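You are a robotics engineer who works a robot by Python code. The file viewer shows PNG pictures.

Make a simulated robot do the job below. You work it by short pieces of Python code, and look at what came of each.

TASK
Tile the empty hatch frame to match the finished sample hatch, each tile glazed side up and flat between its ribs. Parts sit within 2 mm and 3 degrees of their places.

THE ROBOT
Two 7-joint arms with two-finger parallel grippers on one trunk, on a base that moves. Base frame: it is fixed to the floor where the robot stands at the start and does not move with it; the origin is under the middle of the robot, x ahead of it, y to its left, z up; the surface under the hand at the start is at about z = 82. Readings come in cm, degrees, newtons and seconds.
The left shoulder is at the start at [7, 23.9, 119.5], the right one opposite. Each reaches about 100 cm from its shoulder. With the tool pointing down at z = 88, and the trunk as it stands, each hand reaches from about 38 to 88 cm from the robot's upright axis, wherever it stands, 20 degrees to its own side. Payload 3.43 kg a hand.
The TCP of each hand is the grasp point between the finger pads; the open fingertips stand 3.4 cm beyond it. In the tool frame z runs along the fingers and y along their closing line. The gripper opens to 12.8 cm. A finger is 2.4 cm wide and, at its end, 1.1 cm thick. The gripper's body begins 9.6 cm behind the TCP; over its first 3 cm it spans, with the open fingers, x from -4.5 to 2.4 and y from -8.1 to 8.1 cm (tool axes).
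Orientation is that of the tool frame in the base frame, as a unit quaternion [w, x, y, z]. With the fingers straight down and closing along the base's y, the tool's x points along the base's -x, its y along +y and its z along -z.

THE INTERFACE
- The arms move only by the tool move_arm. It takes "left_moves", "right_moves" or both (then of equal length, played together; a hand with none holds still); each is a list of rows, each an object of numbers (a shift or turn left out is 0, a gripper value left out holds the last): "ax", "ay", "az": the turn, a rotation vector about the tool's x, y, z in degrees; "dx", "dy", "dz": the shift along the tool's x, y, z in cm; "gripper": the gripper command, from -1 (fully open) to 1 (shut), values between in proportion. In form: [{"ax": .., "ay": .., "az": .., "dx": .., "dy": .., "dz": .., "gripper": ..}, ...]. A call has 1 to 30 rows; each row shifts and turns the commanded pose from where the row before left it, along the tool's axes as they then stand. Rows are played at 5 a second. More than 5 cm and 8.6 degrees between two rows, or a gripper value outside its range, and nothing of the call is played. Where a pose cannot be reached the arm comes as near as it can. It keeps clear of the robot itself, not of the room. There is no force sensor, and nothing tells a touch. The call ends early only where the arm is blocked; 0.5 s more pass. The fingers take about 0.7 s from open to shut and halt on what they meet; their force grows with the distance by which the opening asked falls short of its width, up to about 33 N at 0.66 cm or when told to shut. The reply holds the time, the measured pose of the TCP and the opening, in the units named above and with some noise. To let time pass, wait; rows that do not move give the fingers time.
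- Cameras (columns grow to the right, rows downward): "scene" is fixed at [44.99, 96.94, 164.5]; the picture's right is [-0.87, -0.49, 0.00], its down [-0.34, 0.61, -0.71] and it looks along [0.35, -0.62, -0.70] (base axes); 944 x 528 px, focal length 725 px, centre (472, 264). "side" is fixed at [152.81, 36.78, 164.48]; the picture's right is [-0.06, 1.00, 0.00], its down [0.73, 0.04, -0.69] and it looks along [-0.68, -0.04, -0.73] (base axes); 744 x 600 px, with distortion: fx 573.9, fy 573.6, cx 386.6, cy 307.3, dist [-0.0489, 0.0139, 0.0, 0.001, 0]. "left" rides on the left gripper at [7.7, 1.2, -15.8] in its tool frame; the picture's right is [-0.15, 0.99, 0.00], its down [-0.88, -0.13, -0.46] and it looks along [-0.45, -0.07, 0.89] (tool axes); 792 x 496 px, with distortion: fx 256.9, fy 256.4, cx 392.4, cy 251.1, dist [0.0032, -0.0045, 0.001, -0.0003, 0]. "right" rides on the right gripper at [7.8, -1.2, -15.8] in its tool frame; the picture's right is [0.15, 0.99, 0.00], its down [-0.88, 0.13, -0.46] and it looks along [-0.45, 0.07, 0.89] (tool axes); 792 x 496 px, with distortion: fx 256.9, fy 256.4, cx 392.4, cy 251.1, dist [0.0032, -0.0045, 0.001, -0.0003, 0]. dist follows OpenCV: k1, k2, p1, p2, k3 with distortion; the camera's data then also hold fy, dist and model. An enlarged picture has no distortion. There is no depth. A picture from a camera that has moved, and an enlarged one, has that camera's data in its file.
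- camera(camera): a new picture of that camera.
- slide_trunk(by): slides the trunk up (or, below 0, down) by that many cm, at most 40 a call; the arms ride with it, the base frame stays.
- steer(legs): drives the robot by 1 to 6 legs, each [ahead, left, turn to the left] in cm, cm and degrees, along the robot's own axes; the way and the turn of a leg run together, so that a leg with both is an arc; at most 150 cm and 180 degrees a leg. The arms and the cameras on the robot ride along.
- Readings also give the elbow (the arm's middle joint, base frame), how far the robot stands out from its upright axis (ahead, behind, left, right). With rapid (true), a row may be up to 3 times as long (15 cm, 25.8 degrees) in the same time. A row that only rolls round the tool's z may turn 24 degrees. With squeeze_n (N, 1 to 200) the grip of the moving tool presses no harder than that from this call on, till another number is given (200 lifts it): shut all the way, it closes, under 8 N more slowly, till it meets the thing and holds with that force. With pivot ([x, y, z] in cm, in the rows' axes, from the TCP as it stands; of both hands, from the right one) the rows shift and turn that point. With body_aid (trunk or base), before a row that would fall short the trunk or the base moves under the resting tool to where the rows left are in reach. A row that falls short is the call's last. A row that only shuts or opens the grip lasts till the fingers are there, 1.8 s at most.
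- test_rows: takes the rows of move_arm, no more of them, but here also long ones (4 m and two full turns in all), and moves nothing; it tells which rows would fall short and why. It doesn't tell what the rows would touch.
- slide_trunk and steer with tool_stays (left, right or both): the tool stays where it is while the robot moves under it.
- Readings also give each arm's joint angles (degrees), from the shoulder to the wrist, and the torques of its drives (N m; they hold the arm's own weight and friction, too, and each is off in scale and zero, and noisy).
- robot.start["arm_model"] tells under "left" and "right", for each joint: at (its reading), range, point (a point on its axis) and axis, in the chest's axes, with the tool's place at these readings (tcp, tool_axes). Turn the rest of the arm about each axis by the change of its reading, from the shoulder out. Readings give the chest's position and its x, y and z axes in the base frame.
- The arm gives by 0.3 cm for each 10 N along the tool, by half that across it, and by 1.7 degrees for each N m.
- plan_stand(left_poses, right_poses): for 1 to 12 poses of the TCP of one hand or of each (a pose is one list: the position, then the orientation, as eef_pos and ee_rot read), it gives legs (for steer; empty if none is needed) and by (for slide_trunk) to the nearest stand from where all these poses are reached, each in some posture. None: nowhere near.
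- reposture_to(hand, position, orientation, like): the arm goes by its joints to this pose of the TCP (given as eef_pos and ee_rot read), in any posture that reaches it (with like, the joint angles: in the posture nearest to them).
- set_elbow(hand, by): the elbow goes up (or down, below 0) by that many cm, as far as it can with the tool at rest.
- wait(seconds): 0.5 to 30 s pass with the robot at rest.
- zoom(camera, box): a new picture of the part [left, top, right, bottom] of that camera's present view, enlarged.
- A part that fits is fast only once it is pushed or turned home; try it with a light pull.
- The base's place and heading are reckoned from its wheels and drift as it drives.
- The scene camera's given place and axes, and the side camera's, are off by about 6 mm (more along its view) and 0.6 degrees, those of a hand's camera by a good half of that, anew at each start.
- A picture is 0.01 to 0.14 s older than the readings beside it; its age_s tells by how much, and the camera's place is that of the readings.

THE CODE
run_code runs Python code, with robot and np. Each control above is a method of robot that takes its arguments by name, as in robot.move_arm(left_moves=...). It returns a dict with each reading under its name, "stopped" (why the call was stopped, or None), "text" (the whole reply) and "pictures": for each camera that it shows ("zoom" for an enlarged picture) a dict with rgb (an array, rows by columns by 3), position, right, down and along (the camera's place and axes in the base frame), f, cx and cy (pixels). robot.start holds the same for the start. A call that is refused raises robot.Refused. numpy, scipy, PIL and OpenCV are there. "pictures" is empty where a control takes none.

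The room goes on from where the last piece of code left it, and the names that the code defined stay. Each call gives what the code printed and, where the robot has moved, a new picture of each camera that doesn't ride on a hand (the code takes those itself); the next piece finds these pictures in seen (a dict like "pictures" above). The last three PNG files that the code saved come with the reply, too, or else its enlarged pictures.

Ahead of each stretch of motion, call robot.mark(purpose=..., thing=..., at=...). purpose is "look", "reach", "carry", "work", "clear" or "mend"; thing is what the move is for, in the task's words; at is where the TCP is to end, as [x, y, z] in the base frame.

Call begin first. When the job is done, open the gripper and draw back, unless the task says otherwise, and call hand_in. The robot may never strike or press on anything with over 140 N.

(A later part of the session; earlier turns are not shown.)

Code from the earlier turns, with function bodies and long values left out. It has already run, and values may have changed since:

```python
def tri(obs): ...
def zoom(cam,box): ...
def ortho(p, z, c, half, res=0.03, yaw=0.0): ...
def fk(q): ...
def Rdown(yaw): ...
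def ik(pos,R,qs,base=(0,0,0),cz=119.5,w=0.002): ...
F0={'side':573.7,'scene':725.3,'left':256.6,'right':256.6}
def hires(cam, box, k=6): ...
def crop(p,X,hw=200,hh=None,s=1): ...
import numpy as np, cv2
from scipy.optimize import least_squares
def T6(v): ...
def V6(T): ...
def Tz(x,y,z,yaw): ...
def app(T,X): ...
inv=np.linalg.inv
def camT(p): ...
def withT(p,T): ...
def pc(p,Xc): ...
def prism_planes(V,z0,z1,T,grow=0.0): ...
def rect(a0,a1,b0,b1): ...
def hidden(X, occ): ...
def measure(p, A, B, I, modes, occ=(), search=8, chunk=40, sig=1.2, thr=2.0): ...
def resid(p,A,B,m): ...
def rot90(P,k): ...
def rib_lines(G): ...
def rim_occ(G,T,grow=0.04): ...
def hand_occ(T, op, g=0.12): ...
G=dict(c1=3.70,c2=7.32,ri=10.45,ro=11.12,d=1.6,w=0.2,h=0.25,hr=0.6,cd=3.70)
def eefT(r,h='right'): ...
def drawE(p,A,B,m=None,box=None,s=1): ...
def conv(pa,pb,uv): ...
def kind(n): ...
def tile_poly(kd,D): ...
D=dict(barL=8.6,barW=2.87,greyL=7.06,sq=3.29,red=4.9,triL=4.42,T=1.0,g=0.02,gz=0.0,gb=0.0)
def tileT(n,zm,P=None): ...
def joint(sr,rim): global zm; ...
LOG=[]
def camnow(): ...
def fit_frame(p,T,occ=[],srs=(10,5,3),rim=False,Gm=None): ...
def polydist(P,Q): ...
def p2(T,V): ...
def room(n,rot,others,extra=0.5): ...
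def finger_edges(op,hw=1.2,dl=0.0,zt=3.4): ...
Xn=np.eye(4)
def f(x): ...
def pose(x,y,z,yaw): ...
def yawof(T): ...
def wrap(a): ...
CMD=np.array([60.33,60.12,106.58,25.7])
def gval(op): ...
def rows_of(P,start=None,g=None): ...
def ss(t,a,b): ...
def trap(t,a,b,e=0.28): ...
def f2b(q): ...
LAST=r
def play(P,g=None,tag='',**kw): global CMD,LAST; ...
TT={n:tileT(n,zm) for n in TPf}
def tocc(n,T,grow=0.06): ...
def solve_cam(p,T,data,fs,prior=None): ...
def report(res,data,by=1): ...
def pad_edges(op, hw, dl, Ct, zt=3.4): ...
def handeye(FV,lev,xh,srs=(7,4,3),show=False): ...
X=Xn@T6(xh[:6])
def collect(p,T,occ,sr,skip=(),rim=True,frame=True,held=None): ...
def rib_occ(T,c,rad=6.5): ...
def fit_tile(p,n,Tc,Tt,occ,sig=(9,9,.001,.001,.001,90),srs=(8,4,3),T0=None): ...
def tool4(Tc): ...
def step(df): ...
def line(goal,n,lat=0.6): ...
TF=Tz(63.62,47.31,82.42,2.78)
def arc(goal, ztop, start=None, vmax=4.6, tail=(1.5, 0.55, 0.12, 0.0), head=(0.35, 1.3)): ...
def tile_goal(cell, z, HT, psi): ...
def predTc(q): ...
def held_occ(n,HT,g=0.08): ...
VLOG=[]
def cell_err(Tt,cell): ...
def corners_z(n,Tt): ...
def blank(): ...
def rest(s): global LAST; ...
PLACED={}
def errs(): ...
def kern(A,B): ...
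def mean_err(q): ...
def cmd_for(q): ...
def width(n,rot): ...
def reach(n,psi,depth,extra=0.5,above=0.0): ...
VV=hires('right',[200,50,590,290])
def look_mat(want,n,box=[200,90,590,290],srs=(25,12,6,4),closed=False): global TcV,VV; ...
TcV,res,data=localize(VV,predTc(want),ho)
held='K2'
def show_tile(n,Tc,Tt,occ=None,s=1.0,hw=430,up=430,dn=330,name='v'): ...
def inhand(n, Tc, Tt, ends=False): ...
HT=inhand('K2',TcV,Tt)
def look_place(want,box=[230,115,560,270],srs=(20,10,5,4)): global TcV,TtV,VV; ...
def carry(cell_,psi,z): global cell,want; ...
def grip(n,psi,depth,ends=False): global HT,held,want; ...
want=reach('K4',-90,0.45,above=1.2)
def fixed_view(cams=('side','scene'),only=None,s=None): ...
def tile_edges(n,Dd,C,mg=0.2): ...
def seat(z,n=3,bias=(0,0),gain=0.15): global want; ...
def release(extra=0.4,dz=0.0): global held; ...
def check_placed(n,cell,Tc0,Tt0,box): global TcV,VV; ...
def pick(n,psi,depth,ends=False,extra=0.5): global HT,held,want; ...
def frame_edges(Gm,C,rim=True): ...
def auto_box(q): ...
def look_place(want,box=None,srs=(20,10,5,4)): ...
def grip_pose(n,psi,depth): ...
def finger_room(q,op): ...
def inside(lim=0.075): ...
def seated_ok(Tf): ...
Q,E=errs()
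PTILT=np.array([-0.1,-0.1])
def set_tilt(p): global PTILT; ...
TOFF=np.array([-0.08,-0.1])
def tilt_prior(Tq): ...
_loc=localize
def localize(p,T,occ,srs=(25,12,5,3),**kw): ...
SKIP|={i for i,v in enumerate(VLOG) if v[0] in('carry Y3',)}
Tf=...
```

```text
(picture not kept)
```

```python
Tf=seat(0.08,gain=0.2)
if seated_ok(Tf):
    release(dz=-0.02)
    GOFF=-0.35;pick('Y4',-90,0.42)
    Tf=carry('Y3',-90,0.85);print(finger_room(want,3.7));blank()
else: show_tile(held,TcV,TtV,None,0.8,400)
```

```text
step [ 0.043 -0.02  -0.767 -0.034]
[seat Y2] t=87.4 stopped=None read-cmd=[-0.22 -0.18 -0.04] dyaw=0.06 tilt=[ 0.   -0.16] op=2.84 q=[74.2, 36.6, -79.7, 92.1, -102.7, 91.1, -13.0] trunk=26.5
rib:233/-0.02/0.34  rim_of:36/+0.03/1.05  far:19/+0.52/1.34  mid:13/-1.86/0.06
far:22/+0.03/0.08  bot:8/+0.09/0.08  mid:8/-2.74/0.59
err [-0.2   -0.247 -0.003  0.014] tilt [-0.098 -0.054] slip? [-0.006 -0.008  0.001  0.047 -0.068  0.072]
   CELL ERR [ 0.021 -0.068  0.098  0.09 ] corner z [0.073 0.126 0.123 0.07 ]
   over outline 0.071, top corner 0.126, slip 0.007
[release Y2] t=88.0 stopped=None read-cmd=[-0.15 -0.18 -0.11] dyaw=0.06 tilt=[ 0.08 -0.08] op=3.63 q=[74.2, 36.6, -79.7, 92.1, -102.8, 91.1, -13.1] trunk=26.5
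rib:159/+0.06/0.31  rim_of:24/+0.07/1.03  far:13/+0.78/0.50  mid:14/-1.86/0.14
far:30/-0.01/0.24  bot:8/-0.22/0.04  mid:8/-0.99/3.33
tool moved [ 0.022 -0.063  0.001  0.008] | FLAT FIT [ 0.022 -0.067 -0.     0.104] [0.006 0.004 0.101]
err [-0.173 -0.313  0.018  0.023]
room [('G4', 1.61), ('G1', 4.82)]
[reach Y4] t=92.6 stopped=None read-cmd=[-0.25 -0.18  0.17] dyaw=-0.23 tilt=[-0.08 -0.24] op=3.74 q=[71.5, 65.2, -75.0, 68.0, -96.5, 85.3, -64.4] trunk=26.5
[grip Y4] t=93.6 stopped=None read-cmd=[-0.22 -0.3   0.05] dyaw=-0.23 tilt=[-0.08 -0.24] op=2.85 q=[72.7, 65.1, -77.1, 67.6, -95.6, 84.7, -64.5] trunk=26.5
bot:28/+0.19/0.27  far:26/-0.08/0.19  mid:31/-0.27/0.25
far:31/+0.78/0.88  bot:8/+0.27/0.09  mid:8/+0.10/0.13
tool-want [ 0.088  0.005  0.087 -0.318] tilt [-0.304 -0.246] tile moved [-0.03  -0.077 -0.218] sd [0.005 0.006 0.108] err [-0.144 -0.355  0.086 -0.349]
far:30/+0.79/0.66  bot:8/+0.25/0.06  mid:8/+0.11/0.26
in hand [0.332 0.005 4.031] [  -0.394    0.472 -179.998] depth 0.334
[carry Y4] t=99.4 stopped=None read-cmd=[-0.24 -0.1  -0.07] dyaw=-0.20 tilt=[-0.15 -0.33] op=2.85 q=[74.1, 22.1, -83.3, 108.8, -103.8, 95.3, 17.9] trunk=26.5
rib:72/+0.02/0.27  rim_of:2/+0.37/0.08  rim_on:31/-0.02/0.08  far:34/+0.02/2.04  mid:33/+0.60/2.10  bot:7/+3.96/0.32
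far:32/+0.64/0.82  bot:8/-0.06/0.21  mid:8/+0.39/0.27
err [-0.302 -0.103  0.016 -0.175] tilt [-0.305 -0.326] slip? [ 0.002  0.006  0.012 -0.121  0.395  0.343]
   CELL ERR [-0.088  0.062  0.838  0.082] corner z [0.843 0.832 0.832 0.844]
[('K4', 0.52), ('K3', 3.14)]
at 99 s; pictures: scene, side, zz_none.png
```

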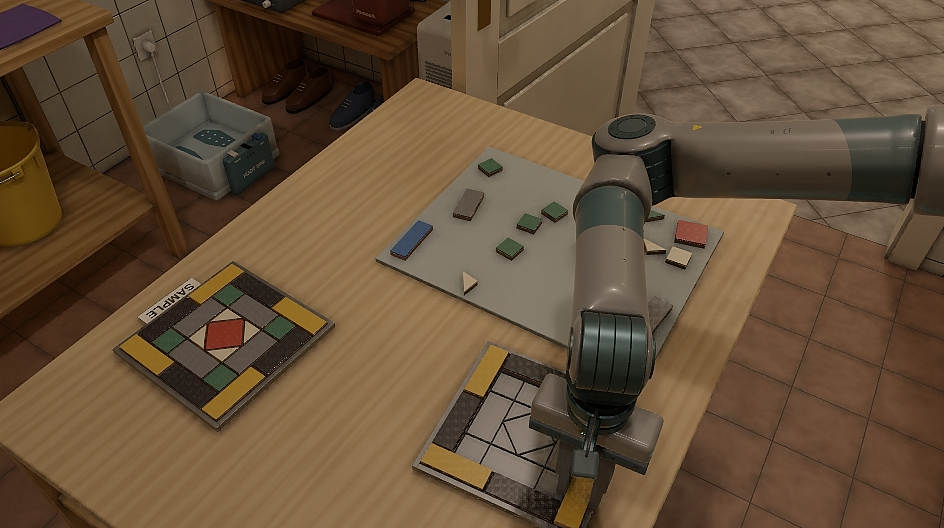

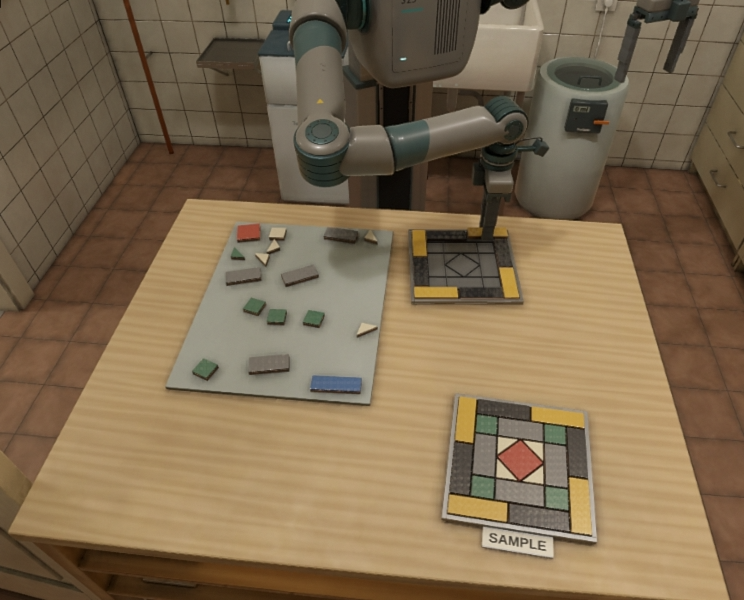

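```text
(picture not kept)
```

```python
def mean_err(q,typ='seat'):
    Q,E=errs();ok=np.array([v[0]!='wait' and i not in SKIP for i,v in enumerate(VLOG)]);ty=np.array([{'lower':'seat','down':'grip','hover':'reach'}.get(v[0].split()[0],v[0].split()[0]) for v in VLOG])[ok];Q,E=Q[ok],E[ok]
    K=kern(Q,Q)+0.04**2*(ty[:,None]==ty[None])+np.diag(np.where(ty=='seat',0.03,0.06)**2)
    return ((kern(np.array([q]),Q)+0.04**2*(ty==typ)[None])@np.linalg.solve(K,E))[0]
def cmd_for(q):
    typ='grip' if q[1]<-15 else 'seat'
    return f2b(q-mean_err(q,typ))
print(mean_err(want),mean_err(want,'carry'))
Tf=seat(0.06,gain=0.0)
ok=seated_ok(Tf);show_tile(held,TcV,TtV,None,0.7,300)
```

```text
[-0.236 -0.171  0.033 -0.147] [-0.248 -0.143  0.014 -0.255]
step [ 0.021  0.006 -0.796 -0.108]
[seat Y4] t=100.3 stopped=None read-cmd=[-0.19 -0.06  0.08] dyaw=-0.09 tilt=[-0.15 -0.33] op=2.85 q=[73.6, 22.2, -83.6, 108.4, -104.5, 94.8, 17.5] trunk=26.5
rib:74/+0.05/0.34  rim_on:31/-0.08/0.17  rim_if:4/-1.79/0.01  far:31/+0.37/2.23  mid:34/+0.53/1.87  bot:8/+3.82/0.36
far:33/+0.34/0.27  mid:8/+0.20/0.05
err [-0.217 -0.159  0.158 -0.084] tilt [-0.288 -0.322] slip? [ 0.012 -0.009  0.014 -0.023  0.601  0.06 ]
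   CELL ERR [0.018 0.011 0.183 0.064] corner z [0.189 0.178 0.177 0.188]
   over outline 0.023, top corner 0.189, slip 0.059
at 100 s; pictures: scene, side, v.png
```

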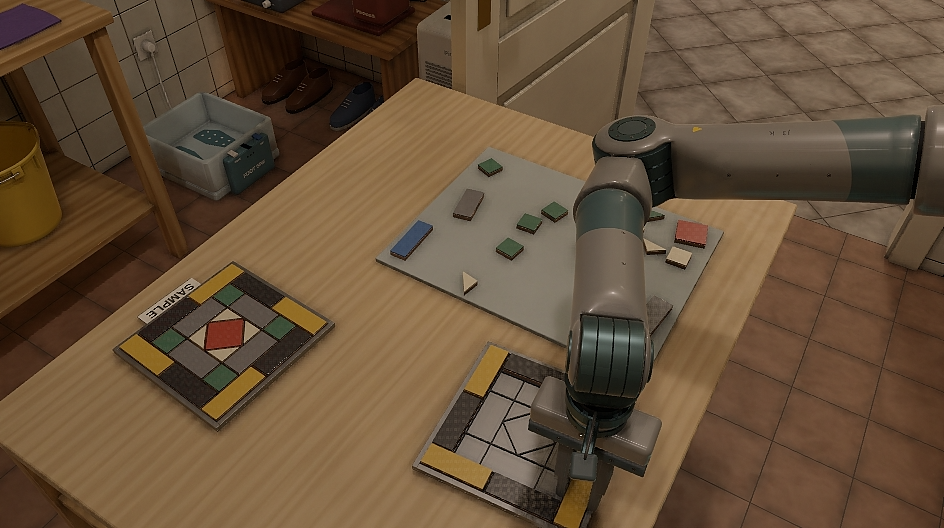

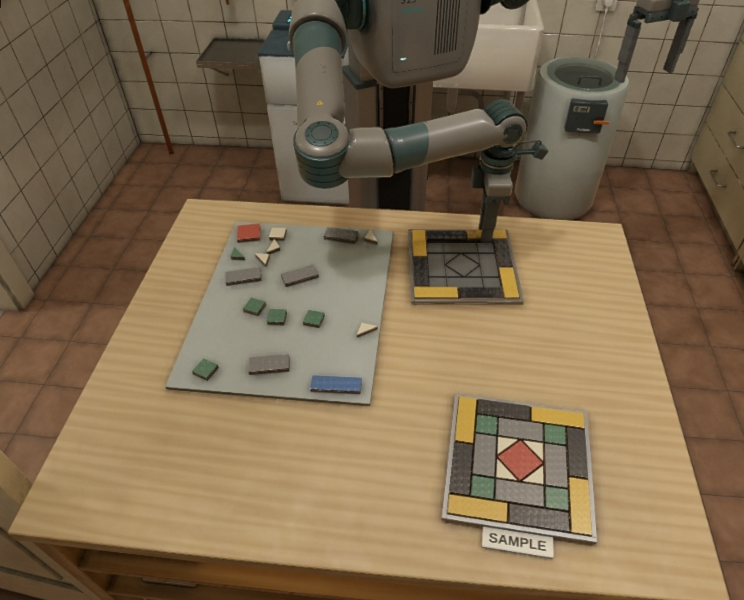

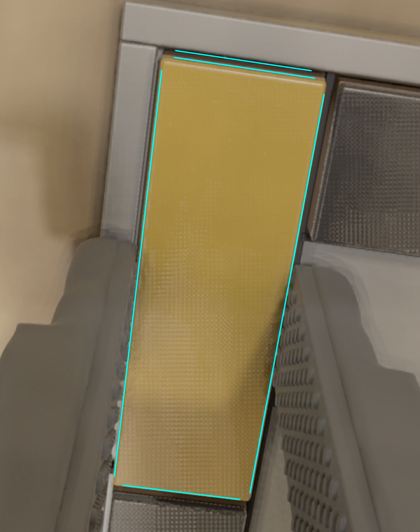

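```python
_ih=inhand
def inhand(n,Tc,Tt,ends=False):
    if n[0]!='T': return _ih(n,Tc,Tt,ends)
    Tt_=inv(Tc)@inv(X);yw=yawof(Tt_);y0=V6(Tt)[5];y1=yw+round((y0-yw)/90)*90
    T,res,dd,sd=fit_tile(VV,n,Tc,Tz(*Tt[:3,3],y1),hand_occ(inv(X),LAST['right_opening'],0.05),sig=(.2,.05,.001,.001,.001,.3),srs=(6,4,3));report(res,dd,0)
    H=X@Tc@T;print('in hand',H[:3,3],V6(inv(pose(0,0,0,0))@H)[3:],'depth %.3f'%(3.4+D['T']-H[2,3]),sd[[0,1,5]]);return H
release(dz=-0.06)
GOFF=0.0;pick('T4',-60,0.5,extra=0.45)
show_tile('T4',TcV,inv(TcV)@inv(X)@HT,hand_occ(inv(X),LAST['right_opening'],0.05),1.5,250,250,200)
```

```text
[release Y4] t=100.9 stopped=None read-cmd=[-0.15  0.01  0.1 ] dyaw=-0.09 tilt=[-0.15 -0.33] op=3.66 q=[73.5, 22.0, -83.7, 108.2, -104.5, 94.8, 17.5] trunk=26.5
rib:60/-0.04/0.45  rim_on:27/-0.32/0.53  rim_if:13/-0.53/0.25  bot:9/+3.23/0.46  mid:20/+0.38/0.15  far:24/+1.51/1.34
far:30/-0.06/0.30  mid:8/-0.31/0.07
tool moved [-0.008  0.067 -0.149 -0.044] | FLAT FIT [ 0.051 -0.02  -0.     0.114] [0.007 0.004 0.102]
err [-0.223 -0.101  0.069 -0.129]
room [('G3', 8.2), ('G3', 5.57)]
[reach T4] t=104.9 stopped=None read-cmd=[-0.3  -0.24  0.04] dyaw=-0.12 tilt=[-0.06 -0.1 ] op=3.15 q=[75.6, 47.6, -79.9, 80.8, -99.6, 87.8, -63.5] trunk=26.5
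[grip T4] t=106.1 stopped=None read-cmd=[-0.29 -0.17 -0.07] dyaw=-0.12 tilt=[-0.16 -0.04] op=2.18 q=[75.6, 47.5, -79.9, 80.7, -99.6, 87.9, -63.5] trunk=26.5
Traceback (most recent call last):
  File "code43", line 20, in pick
    play([CMD.copy()],[1.0],'grip '+n,squeeze_n=8);Tt=look_mat(want,n,closed=True,srs=(22,12,6,4));HT=inhand(n,TcV,Tt,ends);held=n
                                                      ~~~~~~~~^^^^^^^^^^^^^^^^^^^^^^^^^^^^^^^^^^^^
  File "code35", line 19, in look_mat
    TcV,res,data=localize(VV,predTc(want),ho,srs,skip=(n,) if closed else ());report(res,data,0)
                 ~~~~~~~~^^^^^^^^^^^^^^^^^^^^^^^^^^^^^^^^^^^^^^^^^^^^^^^^^^^^
  File "code49", line 10, in localize
    set_tilt(p);return _loc(p,T,occ,srs,**kw)
                       ~~~~^^^^^^^^^^^^^^^^^^
  File "code47", line 11, in localize
    s=least_squares(lambda v:np.r_[rr_(T@T6(v))*w,wp*tilt_prior(T@T6(v))],np.zeros(6),method='lm',max_nfev=40);T=T@T6(s.x)
ValueError: Method 'lm' doesn't work when the number of residuals is less than the number of variables.
at 106 s; pictures: scene, side, 593_zoom.png, 594_zoom.png, 595_zoom.png
```

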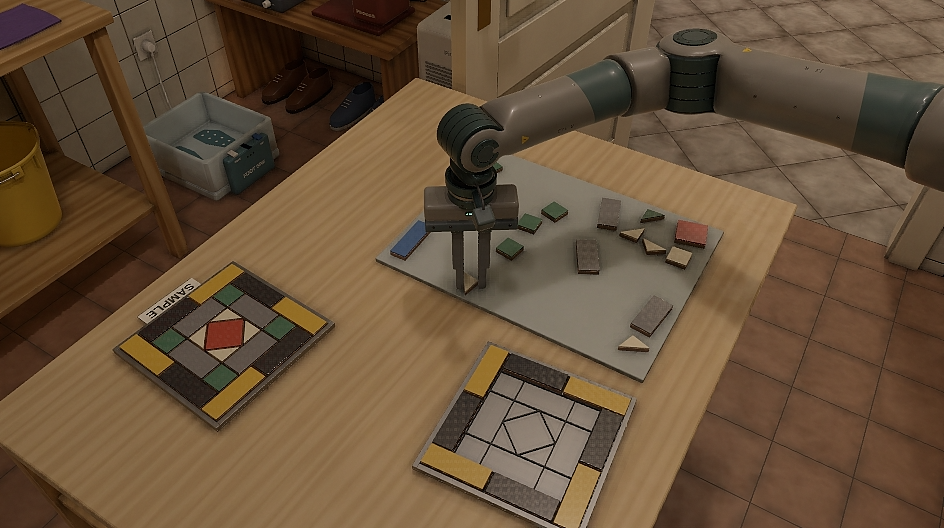

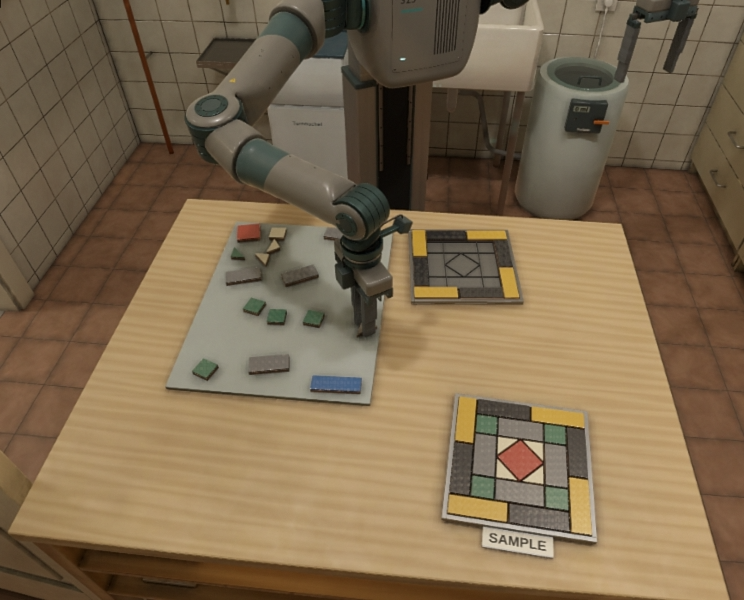

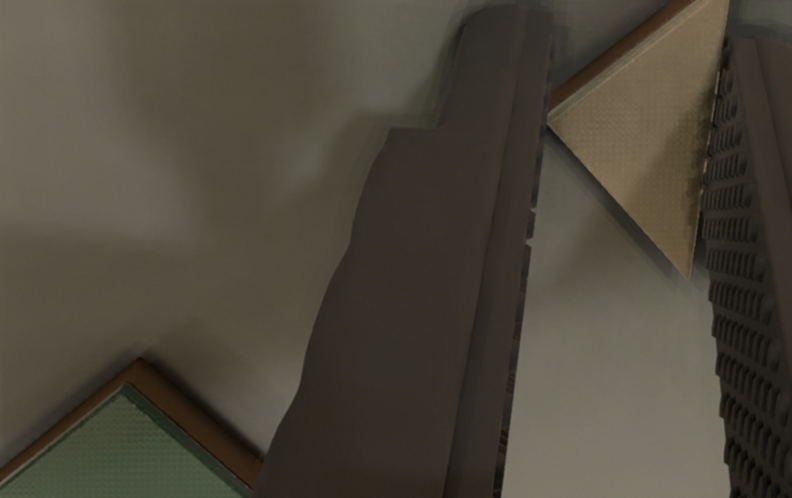

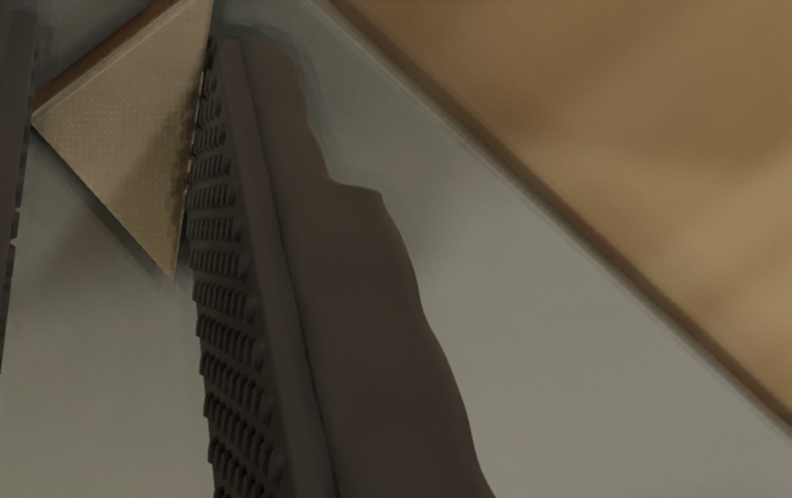

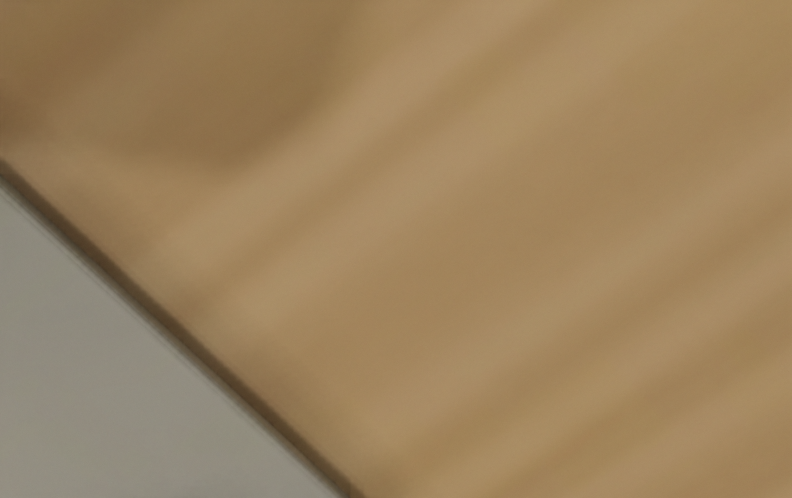

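```python
def mosaic(cam,boxes,k=6):
    ps=[zoom(cam,b) for b in boxes];f=F0[cam]*k
    ext=np.array([[(-p['cx'])/p['f'],(-p['cy'])/p['f'],(p['rgb'].shape[1]-p['cx'])/p['f'],(p['rgb'].shape[0]-p['cy'])/p['f']] for p in ps])
    x0,y0=ext[:,0].min(),ext[:,1].min();x1,y1=ext[:,2].max(),ext[:,3].max();cx,cy=-x0*f,-y0*f;Wo,Ho=int((x1-x0)*f),int((y1-y0)*f)
    acc=np.zeros((Ho,Wo,3),np.float32);ws=np.zeros((Ho,Wo),np.float32)
    for p in ps:
        s=f/p['f'];M=np.array([[s,0,(0.5-p['cx'])*s+cx-0.5],[0,s,(0.5-p['cy'])*s+cy-0.5]]);hh,ww=p['rgb'].shape[:2]
        l,t=max(int(M[0,2])-1,0),max(int(M[1,2])-1,0);r_,b_=min(int(M[0,2]+ww*s)+2,Wo),min(int(M[1,2]+hh*s)+2,Ho);M[:,2]-=[l,t]
        wt=np.minimum(np.minimum(np.arange(hh),np.arange(hh)[::-1])[:,None],np.minimum(np.arange(ww),np.arange(ww)[::-1])[None,:]).astype(np.float32)
        wi=cv2.warpAffine(np.clip(wt-1,0,25)**2+1e-6,M,(r_-l,b_-t));acc[t:b_,l:r_]+=cv2.warpAffine(p['rgb'].astype(np.float32),M,(r_-l,b_-t),flags=cv2.INTER_CUBIC,borderMode=cv2.BORDER_REPLICATE)*wi[...,None];ws[t:b_,l:r_]+=wi
    out={k_:np.array(ps[0][k_],float) for k_ in('position','right','down','along')}
    out.update(f=f,cx=cx,cy=cy,rgb=np.clip(acc/np.maximum(ws,1e-9)[...,None]+.5,0,255).astype(np.uint8),cam=cam,n=len(ps),spread=np.ptp([p['position'] for p in ps],axis=0).max());return out
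def smart(q,nmax=14):
    Tc=predTc(q);pts=[app(TT[n],np.c_[np.r_[tile_poly(kind(n),D),[[0,0]]],np.full(len(tile_poly(kind(n),D))+1,.7)]) for n in TT if n!=held]
    pts.append(np.array([[a,b,.3] for a in np.linspace(-11,11,12) for b in np.linspace(-11,11,12)]));Xc=app(Tc,np.concatenate(pts));Xc=Xc[(Xc[:,2]>5)&~hidden(Xc,hand_occ(inv(X),LAST['right_opening'],0))]
    u=Xc[:,:2]/Xc[:,2:]*256.6+[392.4,251.1];cand=[]
    for x in (12,138,264,390,516,642):
        for y in (0,66,142,218,290):
            c=((u[:,0]>x)&(u[:,0]<x+132)&(u[:,1]>y)&(u[:,1]<y+82)).sum()
            if x in(264,390) and y in(142,218): c=999
            if c>=2: cand.append((min(c,10 if c<999 else 999)-abs(x-327)/100,[x,y,x+132,y+82]))
    cand.sort(key=lambda c:-c[0]);bx=[c[1] for c in cand[:nmax]];p=mosaic('right',bx)
    if p['spread']>0: print('still moving; again');p=mosaic('right',bx)
    return p
def localize(p,T,occ,srs=(25,12,5,3),**kw):
    set_tilt(p);p0=tool4(T)
    for sr in srs:
        data=collect(p,T,occ,sr,**kw);fs=max(.7,sr/5)
        AA=np.concatenate([A[m[:,0].astype(int)]+m[:,1:2]*(B-A)[m[:,0].astype(int)] for n,A,B,m,K in data]);mm=np.concatenate([d[3] for d in data])
        w0=np.concatenate([np.full(len(d[3]),0.35 if d[0] in PLACED else 1.0) for d in data]);wp=1.0 if sr<7 else 6.0
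        def rr_(Tq): return ((pc(p,app(Tq,AA))-mm[:,2:4])*mm[:,4:6]).sum(1)
        def pr_(Tq):
            d=tool4(Tq)-p0;d[3]=wrap(d[3]);return np.r_[tilt_prior(Tq),d/[.15,.15,.1,.3]]
        w=w0.copy()
        for it in range(6):
            s=least_squares(lambda v:np.r_[rr_(T@T6(v))*w,wp*pr_(T@T6(v))],np.zeros(6),method='lm',max_nfev=40);T=T@T6(s.x)
            res=rr_(T);w=w0/np.sqrt(1+(res/(fs*(2.5 if it<2 else 1)))**2)
    return T,res,data
def logv():
    t4=tool4(TcV);tilt=np.degrees((inv(TcV)@inv(X))[:2,2]);VLOG.append((LOG[-1][0],CMD.copy(),t4,tilt,LAST['right_joint angles'],TcV.copy(),eefT(LAST)));return t4,tilt
def look_mat(want,n,srs=(25,12,6,4),closed=False):
    global VV,TcV
    op=LAST['right_opening'];VV=smart(want)
    TcV,res,data=localize(VV,predTc(want),hand_occ(inv(X),op,0.12),srs,skip=(n,) if closed else ());report(res,data,0);t4,tilt=logv()
    T0=TT[n]
    if closed:
        Tt_=inv(TcV)@inv(X);yv=Tt_[:3,1]*[1,1,0];T0=T0.copy();T0[:3,3]+=yv*(yv@(app(Tt_,[0,0,3.4])-T0[:3,3]))
    Tt,res,dd,sd=fit_tile(VV,n,TcV,T0,hand_occ(inv(X),op,0.05),sig=(.1,.1,.001,.001,.001,2),srs=(8,5,3))
    print('tool-want',t4-want,'tilt',tilt,'tile moved',V6(inv(TT[n])@Tt)[[0,1,5]]);return Tt
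def look_place(want,box=None,srs=(20,10,5,4)):
    global VV,TcV,TtV
    op=LAST['right_opening'];VV=smart(want)
    TcV,res,data=localize(VV,predTc(want),hand_occ(inv(X),op,0.12)+held_occ(held,HT),srs,held=held);report(res,data,0)
    TtV=inv(TcV)@inv(X)@HT
    oo=hand_occ(inv(X),op,0.05)+rim_occ(G,TcV,0.02)+rib_occ(TcV,TtV[:2,3])+[tocc(o,TcV@TT[o],0.03) for o in PLACED]
    Tf,res,dd,sd=fit_tile(VV,held,TcV,TtV,oo,sig=(.05,.05,.02,.5,.5,.5),srs=(6,4,3));report(res,dd,0);t4,tilt=logv()
    print('err',errs()[1][-1],'tilt',tilt,'slip?',V6(inv(TtV)@Tf));print('   CELL ERR',cell_err(TtV,cell),'corner z',corners_z(held,TtV))
    return Tf
Tt=look_mat(want,'T4',closed=True);HT=inhand('T4',TcV,Tt);held='T4';print(VV['n'])
show_tile('T4',TcV,inv(TcV)@inv(X)@HT,hand_occ(inv(X),LAST['right_opening'],0.05),1.5,250,250,200)
```

```text
rim_on:19/-0.03/0.06  bot:19/+0.11/0.34  far:12/+0.04/0.19  mid:26/+0.30/1.42
tool-want [-0.084  0.077 -0.002 -0.152] tilt [-0.255 -0.218] tile moved [-0.034  0.077  1.635]
far:11/-0.75/1.79  bot:8/-0.15/1.98  mid:8/-0.38/2.15
in hand [-0.11  -0.029  3.863] [  -0.107    0.515 -179.782] depth 0.502 [0.013 0.01  0.26 ]
8
at 106 s; pictures: v.png
```

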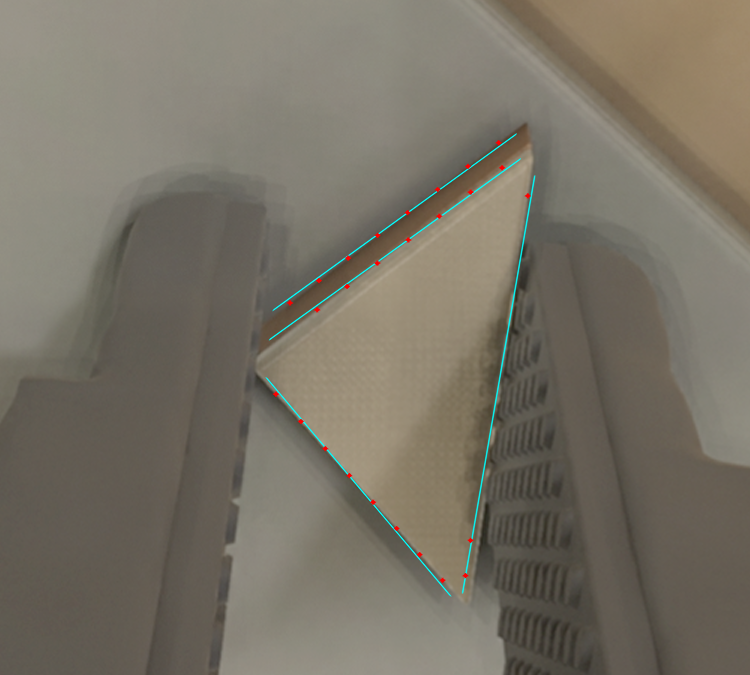

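```python
def inhand(n,Tc,Tt,ends=False):
    if n[0]!='T': return _ih(n,Tc,Tt,ends)
    T,res,dd,sd=fit_tile(VV,n,Tc,Tt,hand_occ(inv(X),LAST['right_opening'],0.03),sig=(.2,.2,.001,.001,.001,5),srs=(8,5,3));report(res,dd,0)
    H=X@Tc@T;print('in hand',H[:3,3],V6(inv(pose(0,0,0,0))@H)[3:],'depth %.3f'%(3.4+D['T']-H[2,3]),sd[[0,1,5]]);return H
HT=inhand('T4',TcV,Tt)
Tf=carry('T0',-45,0.8)
Tg,res,dd,sd=fit_tile(VV,held,TcV,TtV,hand_occ(inv(X),LAST['right_opening'],0.03),sig=(.1,.1,.03,2,2,3),srs=(10,5,3));report(res,dd,0);print(V6(inv(TtV)@Tg),sd,cell_err(Tg,cell))
show_tile('T4',TcV,TtV,None,1.5,250,250,200)
```

```text
far:13/+0.17/0.14  bot:8/+0.19/0.04  mid:8/+0.01/0.14
in hand [-0.138 -0.018  3.863] [  -0.099    0.512 -178.18 ] depth 0.502 [0.009 0.006 0.289]
[carry T4] t=109.1 stopped=None read-cmd=[-0.33  0.05  0.08] dyaw=-0.21 tilt=[-0.3  -0.13] op=2.18 q=[74.6, 34.3, -83.2, 110.1, -102.5, 92.5, -35.5] trunk=26.5
rib:190/+0.08/0.36  rim_of:104/-0.11/0.24  rim_if:45/-0.61/0.23  far:123/+0.06/0.97  mid:56/-0.37/0.56
far:11/+0.17/0.09  bot:8/+0.21/0.19  mid:8/-0.01/0.15
err [-0.273 -0.033 -0.009 -0.302] tilt [-0.343 -0.226] slip? [-0.002  0.001  0.002  0.088 -0.047 -0.099]
   CELL ERR [-0.062  0.147  0.746 -0.208] corner z [0.739 0.75  0.747]
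far:12/+0.20/0.20  bot:8/+0.07/0.21  mid:8/+0.10/0.16
[-0.003  0.008  0.005  0.679  0.155 -0.254] [0.02  0.014 0.029 1.096 1.006 0.317] [-0.065  0.139  0.75  -0.46 ]
at 109 s; pictures: scene, side, v.png
```

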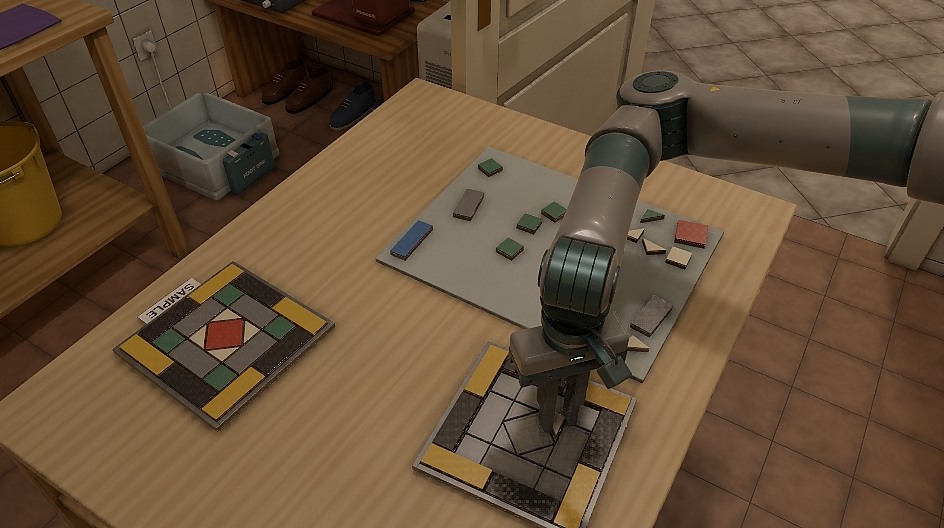

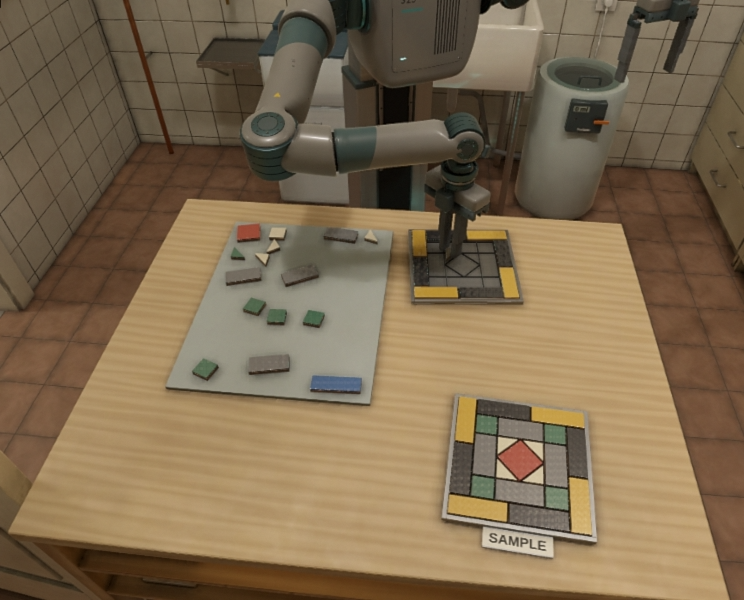

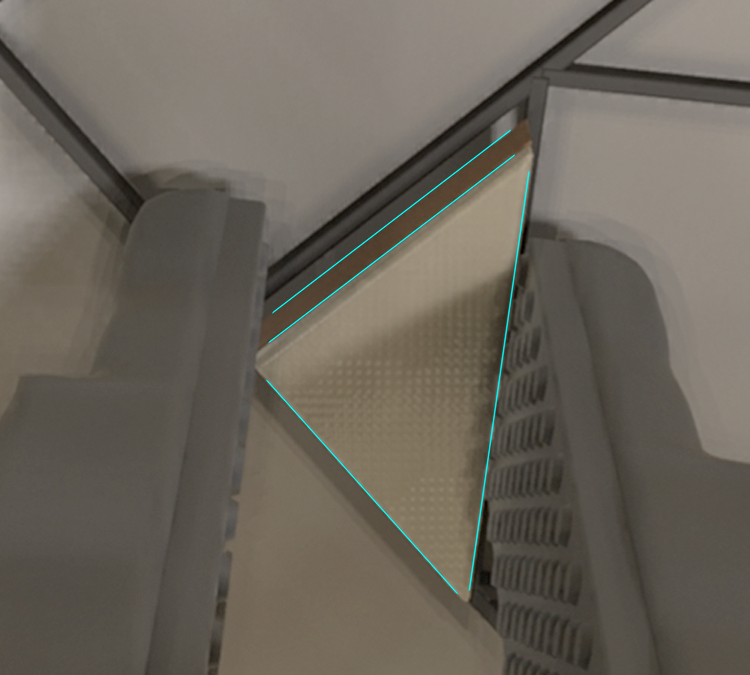

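```python
SKIP.add(len(VLOG)-1)
Tf=seat(0.55,n=2,gain=0.1);print(inside())
if inside()<0.08:
    Tf=seat(0.06,gain=0.1);ok=seated_ok(Tf)
show_tile(held,TcV,TtV,None,1.2,250,250,200)
```

```text
step [ 0.007 -0.014 -0.245 -0.   ]
[seat T4] t=109.9 stopped=None read-cmd=[-0.23 -0.04 -0.02] dyaw=-0.21 tilt=[-0.3  -0.13] op=2.18 q=[74.4, 34.4, -83.3, 110.0, -102.7, 92.3, -35.6] trunk=26.5
rib:188/+0.09/0.35  rim_of:105/-0.12/0.26  rim_if:45/-0.58/0.19  far:124/+0.07/1.01  mid:56/-0.26/0.72
far:11/+0.16/0.12  bot:8/+0.26/0.17  mid:8/-0.08/0.16
err [-0.26  -0.065 -0.003 -0.295] tilt [-0.355 -0.193] slip? [-0.002  0.001  0.002  0.114 -0.067 -0.09 ]
   CELL ERR [-0.042  0.101  0.507 -0.201] corner z [0.499 0.512 0.508]
0.0494801285128319
step [ 0.019 -0.041 -0.472  0.087]
[seat T4] t=110.8 stopped=None read-cmd=[-0.28 -0.05  0.06] dyaw=-0.30 tilt=[-0.3  -0.13] op=2.18 q=[74.0, 34.5, -83.5, 109.9, -103.2, 91.9, -35.8] trunk=26.5
rib:190/+0.11/0.42  rim_of:103/+0.05/0.34  rim_if:46/-0.12/0.24  far:125/+0.23/0.87  mid:57/-0.15/0.83
far:11/+0.19/0.18  mid:8/+0.06/0.09
err [-0.259 -0.086  0.002 -0.365] tilt [-0.367 -0.177] slip? [-0.011 -0.003  0.003 -0.005  0.044 -0.158]
   CELL ERR [-0.024  0.038  0.04  -0.184] corner z [0.031 0.046 0.041]
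   over outline 0.027, top corner 0.046, slip 0.004
at 111 s; pictures: scene, side, v.png
```

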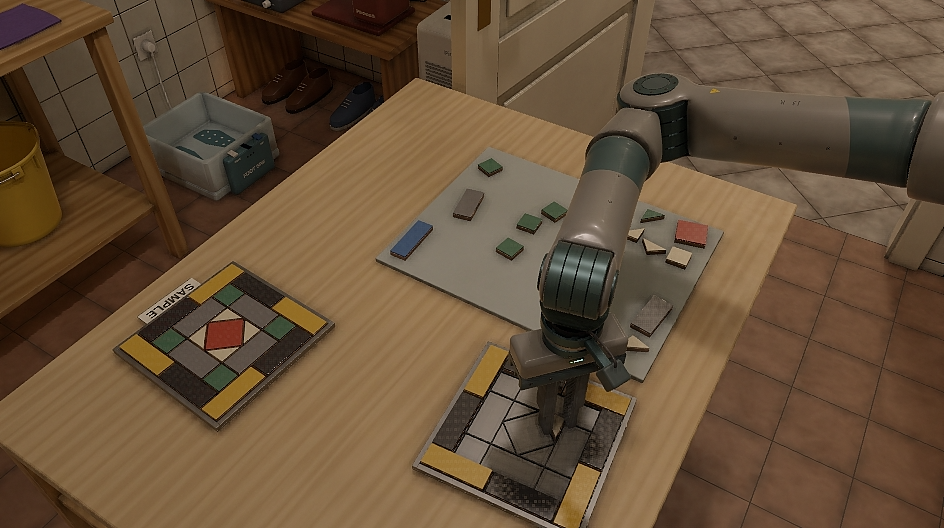

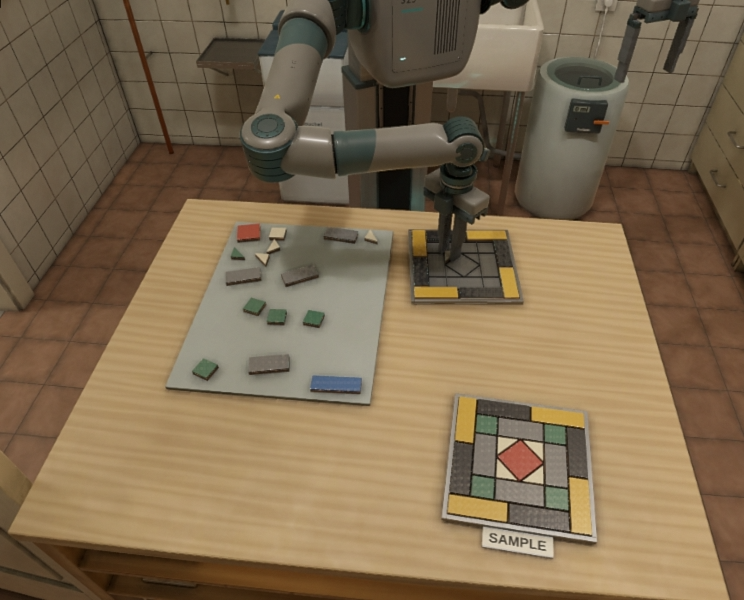

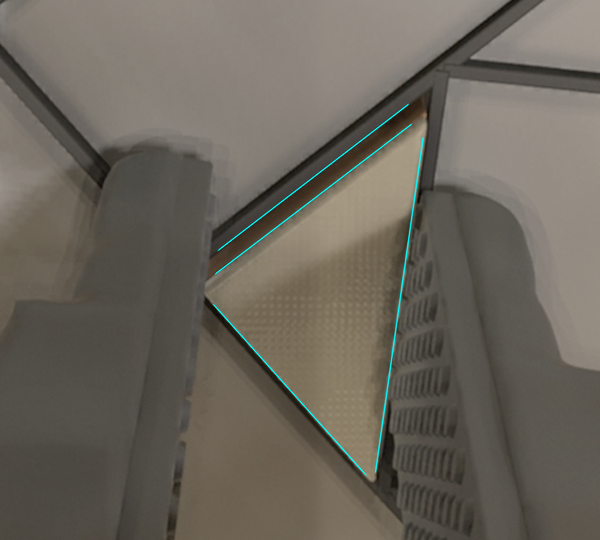

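```python
def check_placed(n,cell,Tc0,Tt0,box=None):
    global VV,TcV
    op=LAST['right_opening'];VV=smart(tool4(Tc0));ho=hand_occ(inv(X),op,0.08)
    yw=np.degrees(np.arctan2(Tt0[1,0],Tt0[0,0]));Tq=Tz(Tt0[0,3],Tt0[1,3],0,yw);TT[n]=Tq
    TcV,res,data=localize(VV,Tc0,ho,(14,7,4),skip=(n,));t4,tilt=logv()
    oo=ho+rim_occ(G,TcV,0.02)+rib_occ(TcV,Tq[:2,3])+[tocc(o,TcV@TT[o],0.03) for o in PLACED if o!=n]
    Tq,res,dd,sd=fit_tile(VV,n,TcV,Tq,oo,sig=(.05,.05,.001,.001,.001,1),srs=(8,4,3));report(res,dd,0)
    print('tool moved',t4-tool4(Tc0),'| FLAT FIT',cell_err(Tq,cell),sd[[0,1,5]])
    TT[n]=Tq;PLACED[n]=cell
def finish(zf=0.06,zpre=0.55):
    global Tf
    if inside()>0.05:
        Tf=seat(zpre,n=2,gain=0.15);print('   over',inside())
        if inside()>0.085: return False
    Tf=seat(zf,gain=0.2);return seated_ok(Tf)
def slip_small(Tf):
    v=V6(inv(TtV)@Tf);return np.abs(v[:3]).max()<0.03 and abs(v[5])<0.6
release(dz=-0.02)
pick('T2',-15,0.5,extra=0.45)
Tf=carry('T2',-45,0.8);print(finger_room(want,3.0))
ok=slip_small(Tf) and finish();print(ok)
show_tile(held,TcV,TtV,None,1.2,250,250,200)
```

```text
[release T4] t=111.1 stopped=None read-cmd=[-0.27 -0.08  0.07] dyaw=-0.30 tilt=[-0.3  -0.13] op=2.97 q=[74.0, 34.5, -83.5, 109.8, -103.1, 92.0, -35.8] trunk=26.5
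far:19/+0.70/0.39  mid:8/+0.35/0.22
tool moved [-0.002 -0.024 -0.001 -0.003] | FLAT FIT [ 0.001  0.023  0.    -0.371] [0.011 0.007 0.298]
err [-0.262 -0.114  0.021 -0.368]
room [('T3', 1.58), ('C', 1.25)]
[reach T2] t=114.6 stopped=None read-cmd=[-0.35 -0.06  0.12] dyaw=-0.16 tilt=[-0.11  0.01] op=2.97 q=[66.5, 87.3, -82.2, 127.3, -100.5, 78.3, -101.5] trunk=26.5
[grip T2] t=115.6 stopped=None read-cmd=[-0.39 -0.03  0.13] dyaw=-0.16 tilt=[-0.23  0.02] op=2.17 q=[66.5, 87.3, -82.2, 127.3, -100.4, 78.4, -101.5] trunk=26.5
rib:12/+0.12/0.31  rim_of:14/-0.18/0.17  rim_on:34/-0.17/0.19  bot:34/+0.21/0.70  far:80/-0.02/1.36  mid:45/+0.40/0.90
tool-want [-0.164  0.022  0.044  0.059] tilt [-0.282 -0.064] tile moved [-0.043 -0.026  0.057]
far:8/+0.06/0.16  bot:3/+0.18/0.11  mid:8/-0.04/0.05
in hand [-0.138  0.004  3.909] [ 0.134 -0.257 -0.009] depth 0.456 [0.01  0.007 0.35 ]
[carry T2] t=119.6 stopped=None read-cmd=[-0.27  0.04  0.07] dyaw=-0.10 tilt=[-0.04 -0.11] op=2.17 q=[77.0, 27.1, -83.7, 94.6, -101.7, 91.2, -45.5] trunk=26.5
rib:197/-0.03/0.33  rim_of:100/+0.11/0.27  rim_if:42/-0.47/0.54  far:101/+0.63/1.97  mid:68/-0.07/2.27  bot:22/+1.46/3.69
far:7/-0.01/0.06  bot:8/-0.27/0.16  mid:8/+0.25/0.26
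err [-0.255 -0.054  0.015 -0.128] tilt [-0.058 -0.118] slip? [ 0.003  0.001  0.    -0.073 -0.074 -0.02 ]
   CELL ERR [-0.039  0.082  0.807 -0.015] corner z [0.795 0.819 0.807]
[('Y3', 1.82), ('T4', 4.01)]
step [ 0.009 -0.017 -0.254 -0.006]
[seat T2] t=120.3 stopped=None read-cmd=[-0.3   0.02  0.1 ] dyaw=-0.09 tilt=[-0.04 -0.11] op=2.17 q=[76.9, 27.1, -83.7, 94.5, -101.8, 91.0, -45.6] trunk=26.5
rib:197/+0.02/0.32  rim_of:99/+0.07/0.27  rim_if:42/-0.59/0.43  far:100/+0.55/2.12  mid:69/-0.09/2.34  bot:21/+1.95/3.15
far:7/-0.01/0.15  bot:8/-0.29/0.15  mid:8/+0.27/0.17
err [-0.251 -0.056  0.058 -0.109] tilt [-0.03  -0.107] slip? [ 0.002  0.001  0.    -0.062 -0.058 -0.014]
   CELL ERR [-0.027  0.063  0.597 -0.003] corner z [0.584 0.608 0.598]
   over 0.06267144177727689
step [ 0.011 -0.022 -0.511  0.003]
[seat T2] t=121.2 stopped=None read-cmd=[-0.3   0.02  0.15] dyaw=-0.10 tilt=[-0.04 -0.11] op=2.17 q=[76.5, 27.1, -83.9, 94.4, -102.2, 90.7, -45.7] trunk=26.5
rib:193/-0.02/0.35  rim_of:100/+0.10/0.34  rim_if:43/-0.48/0.53  far:95/+0.47/2.11  mid:68/-0.02/2.37  bot:18/+3.66/0.83
far:7/-0.01/0.17  bot:2/+1.32/0.25  mid:8/-1.09/1.07
err [-0.231 -0.081  0.064 -0.111] tilt [-0.009 -0.109] slip? [ 0.007 -0.006  0.     0.049  0.097  0.113]
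   CELL ERR [ 0.003  0.015  0.092 -0.002] corner z [0.078 0.104 0.093]
   over outline 0.015, top corner 0.104, slip 0.004
True
at 121 s; pictures: scene, side, v.png
```

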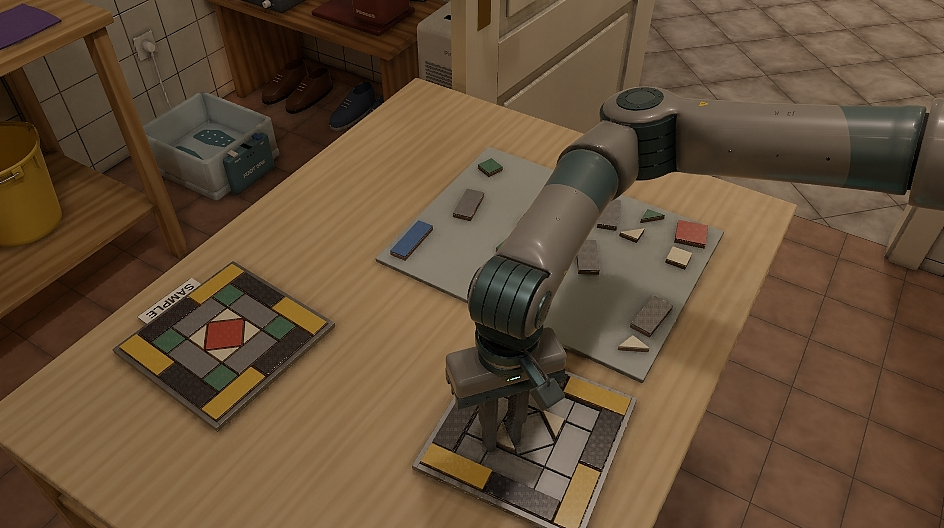

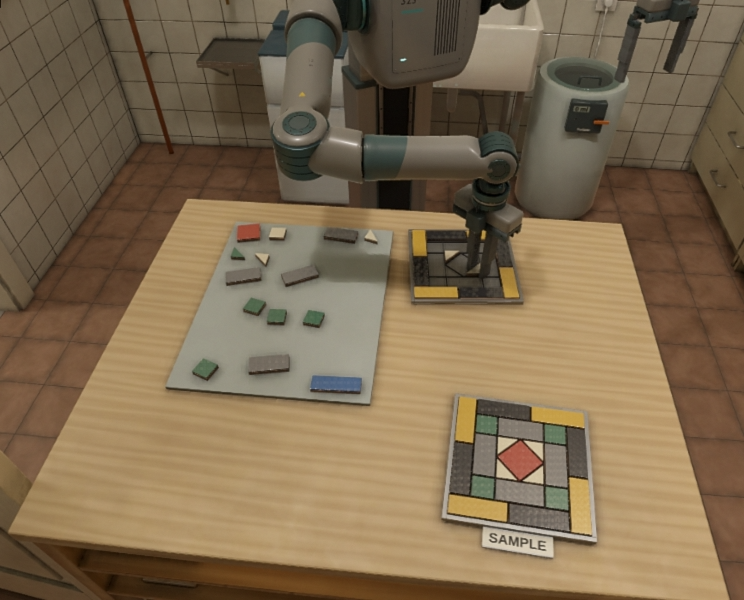

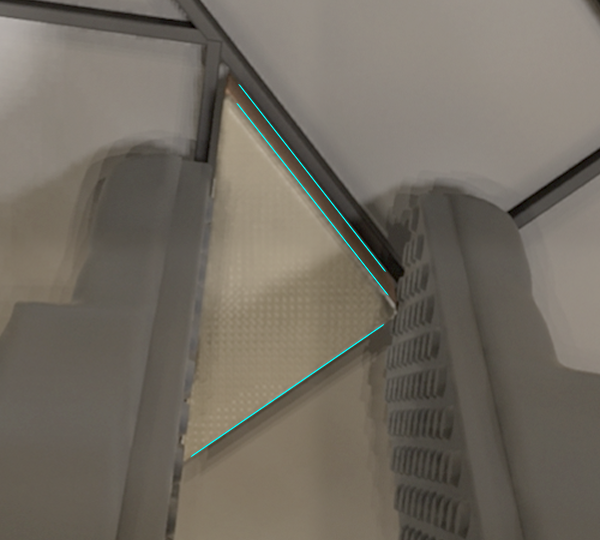

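```python
def mean_err(q,typ='seat'):
    Q,E=errs();ok=np.array([v[0]!='wait' and i not in SKIP for i,v in enumerate(VLOG)]);ty=np.array([{'lower':'seat','down':'grip','hover':'reach'}.get(v[0].split()[0],v[0].split()[0]) for v in VLOG])[ok];Q,E=Q[ok],E[ok]
    ix=np.arange(len(VLOG))[ok]*1.;kt=lambda a,b:0.05**2*np.exp(-np.abs(a[:,None]-b[None])/25)
    K=kern(Q,Q)+kt(ix,ix)+0.04**2*(ty[:,None]==ty[None])+np.diag(np.where(ty=='seat',0.03,0.06)**2)
    return ((kern(np.array([q]),Q)+kt(np.array([len(VLOG)*1.]),ix)+0.04**2*(ty==typ)[None])@np.linalg.solve(K,E))[0]
release(dz=-0.03)
pick('T3',39,0.5,extra=0.42)
Tf=carry('T3',45,0.8);print(finger_room(want,3.0))
ok=slip_small(Tf) and finish();print(ok)
show_tile(held,TcV,TtV,None,1.2,250,250,200)
```

```text
[release T2] t=121.7 stopped=None read-cmd=[-0.28 -0.01  0.17] dyaw=-0.10 tilt=[-0.08 -0.21] op=2.96 q=[76.5, 27.1, -84.0, 94.3, -102.2, 90.7, -45.8] trunk=26.5
far:8/+0.05/0.15  mid:8/+0.03/0.17
tool moved [ 0.023 -0.03  -0.015 -0.008] | FLAT FIT [ 0.022  0.004  0.    -0.164] [0.012 0.008 0.402]
err [-0.21  -0.116  0.079 -0.119]
room [('C', 3.56), ('R2', 0.72)]
[reach T3] t=125.9 stopped=None read-cmd=[-0.33 -0.13  0.09] dyaw=-0.17 tilt=[-0.07 -0.15] op=2.96 q=[70.8, 86.9, -84.9, 120.8, -98.4, 78.6, -161.5] trunk=26.5
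[grip T3] t=127.2 stopped=None read-cmd=[-0.31 -0.1   0.08] dyaw=-0.32 tilt=[ 0.04 -0.11] op=2.18 q=[70.7, 87.0, -84.9, 120.9, -98.4, 78.4, -161.5] trunk=26.5
far:59/+0.03/0.62  bot:29/-0.09/0.28  mid:32/-0.33/1.09
tool-want [-0.076 -0.144  0.029 -0.075] tilt [-0.009 -0.225] tile moved [ 0.025 -0.069 -0.148]
far:8/+0.07/0.09  bot:8/-0.31/0.12  mid:8/+0.28/0.05
in hand [-0.185  0.007  3.893] [ 0.17  -0.148 -0.084] depth 0.472 [0.009 0.007 0.331]
[carry T3] t=132.1 stopped=None read-cmd=[-0.13 -0.22 -0.06] dyaw=-0.12 tilt=[-0.16 -0.2 ] op=2.18 q=[77.8, 27.8, -86.1, 104.2, -100.9, 90.9, -126.5] trunk=26.5
rib:218/+0.11/0.29  rim_of:91/+0.08/0.24  rim_if:27/-0.52/0.16  far:97/-0.46/1.04  mid:56/-0.15/1.53  bot:2/-1.80/0.18
far:7/-0.02/0.37  bot:8/+0.12/0.22  mid:8/-0.11/0.30
err [-0.247 -0.223 -0.034 -0.019] tilt [-0.188 -0.326] slip? [-0.028 -0.034 -0.002  0.094 -0.016 -0.027]
   CELL ERR [ 0.002 -0.097  0.711  0.141] corner z [0.718 0.701 0.712]
[('Y4', 1.82), ('T4', 1.37)]
False
at 132 s; pictures: scene, side, v.png
```

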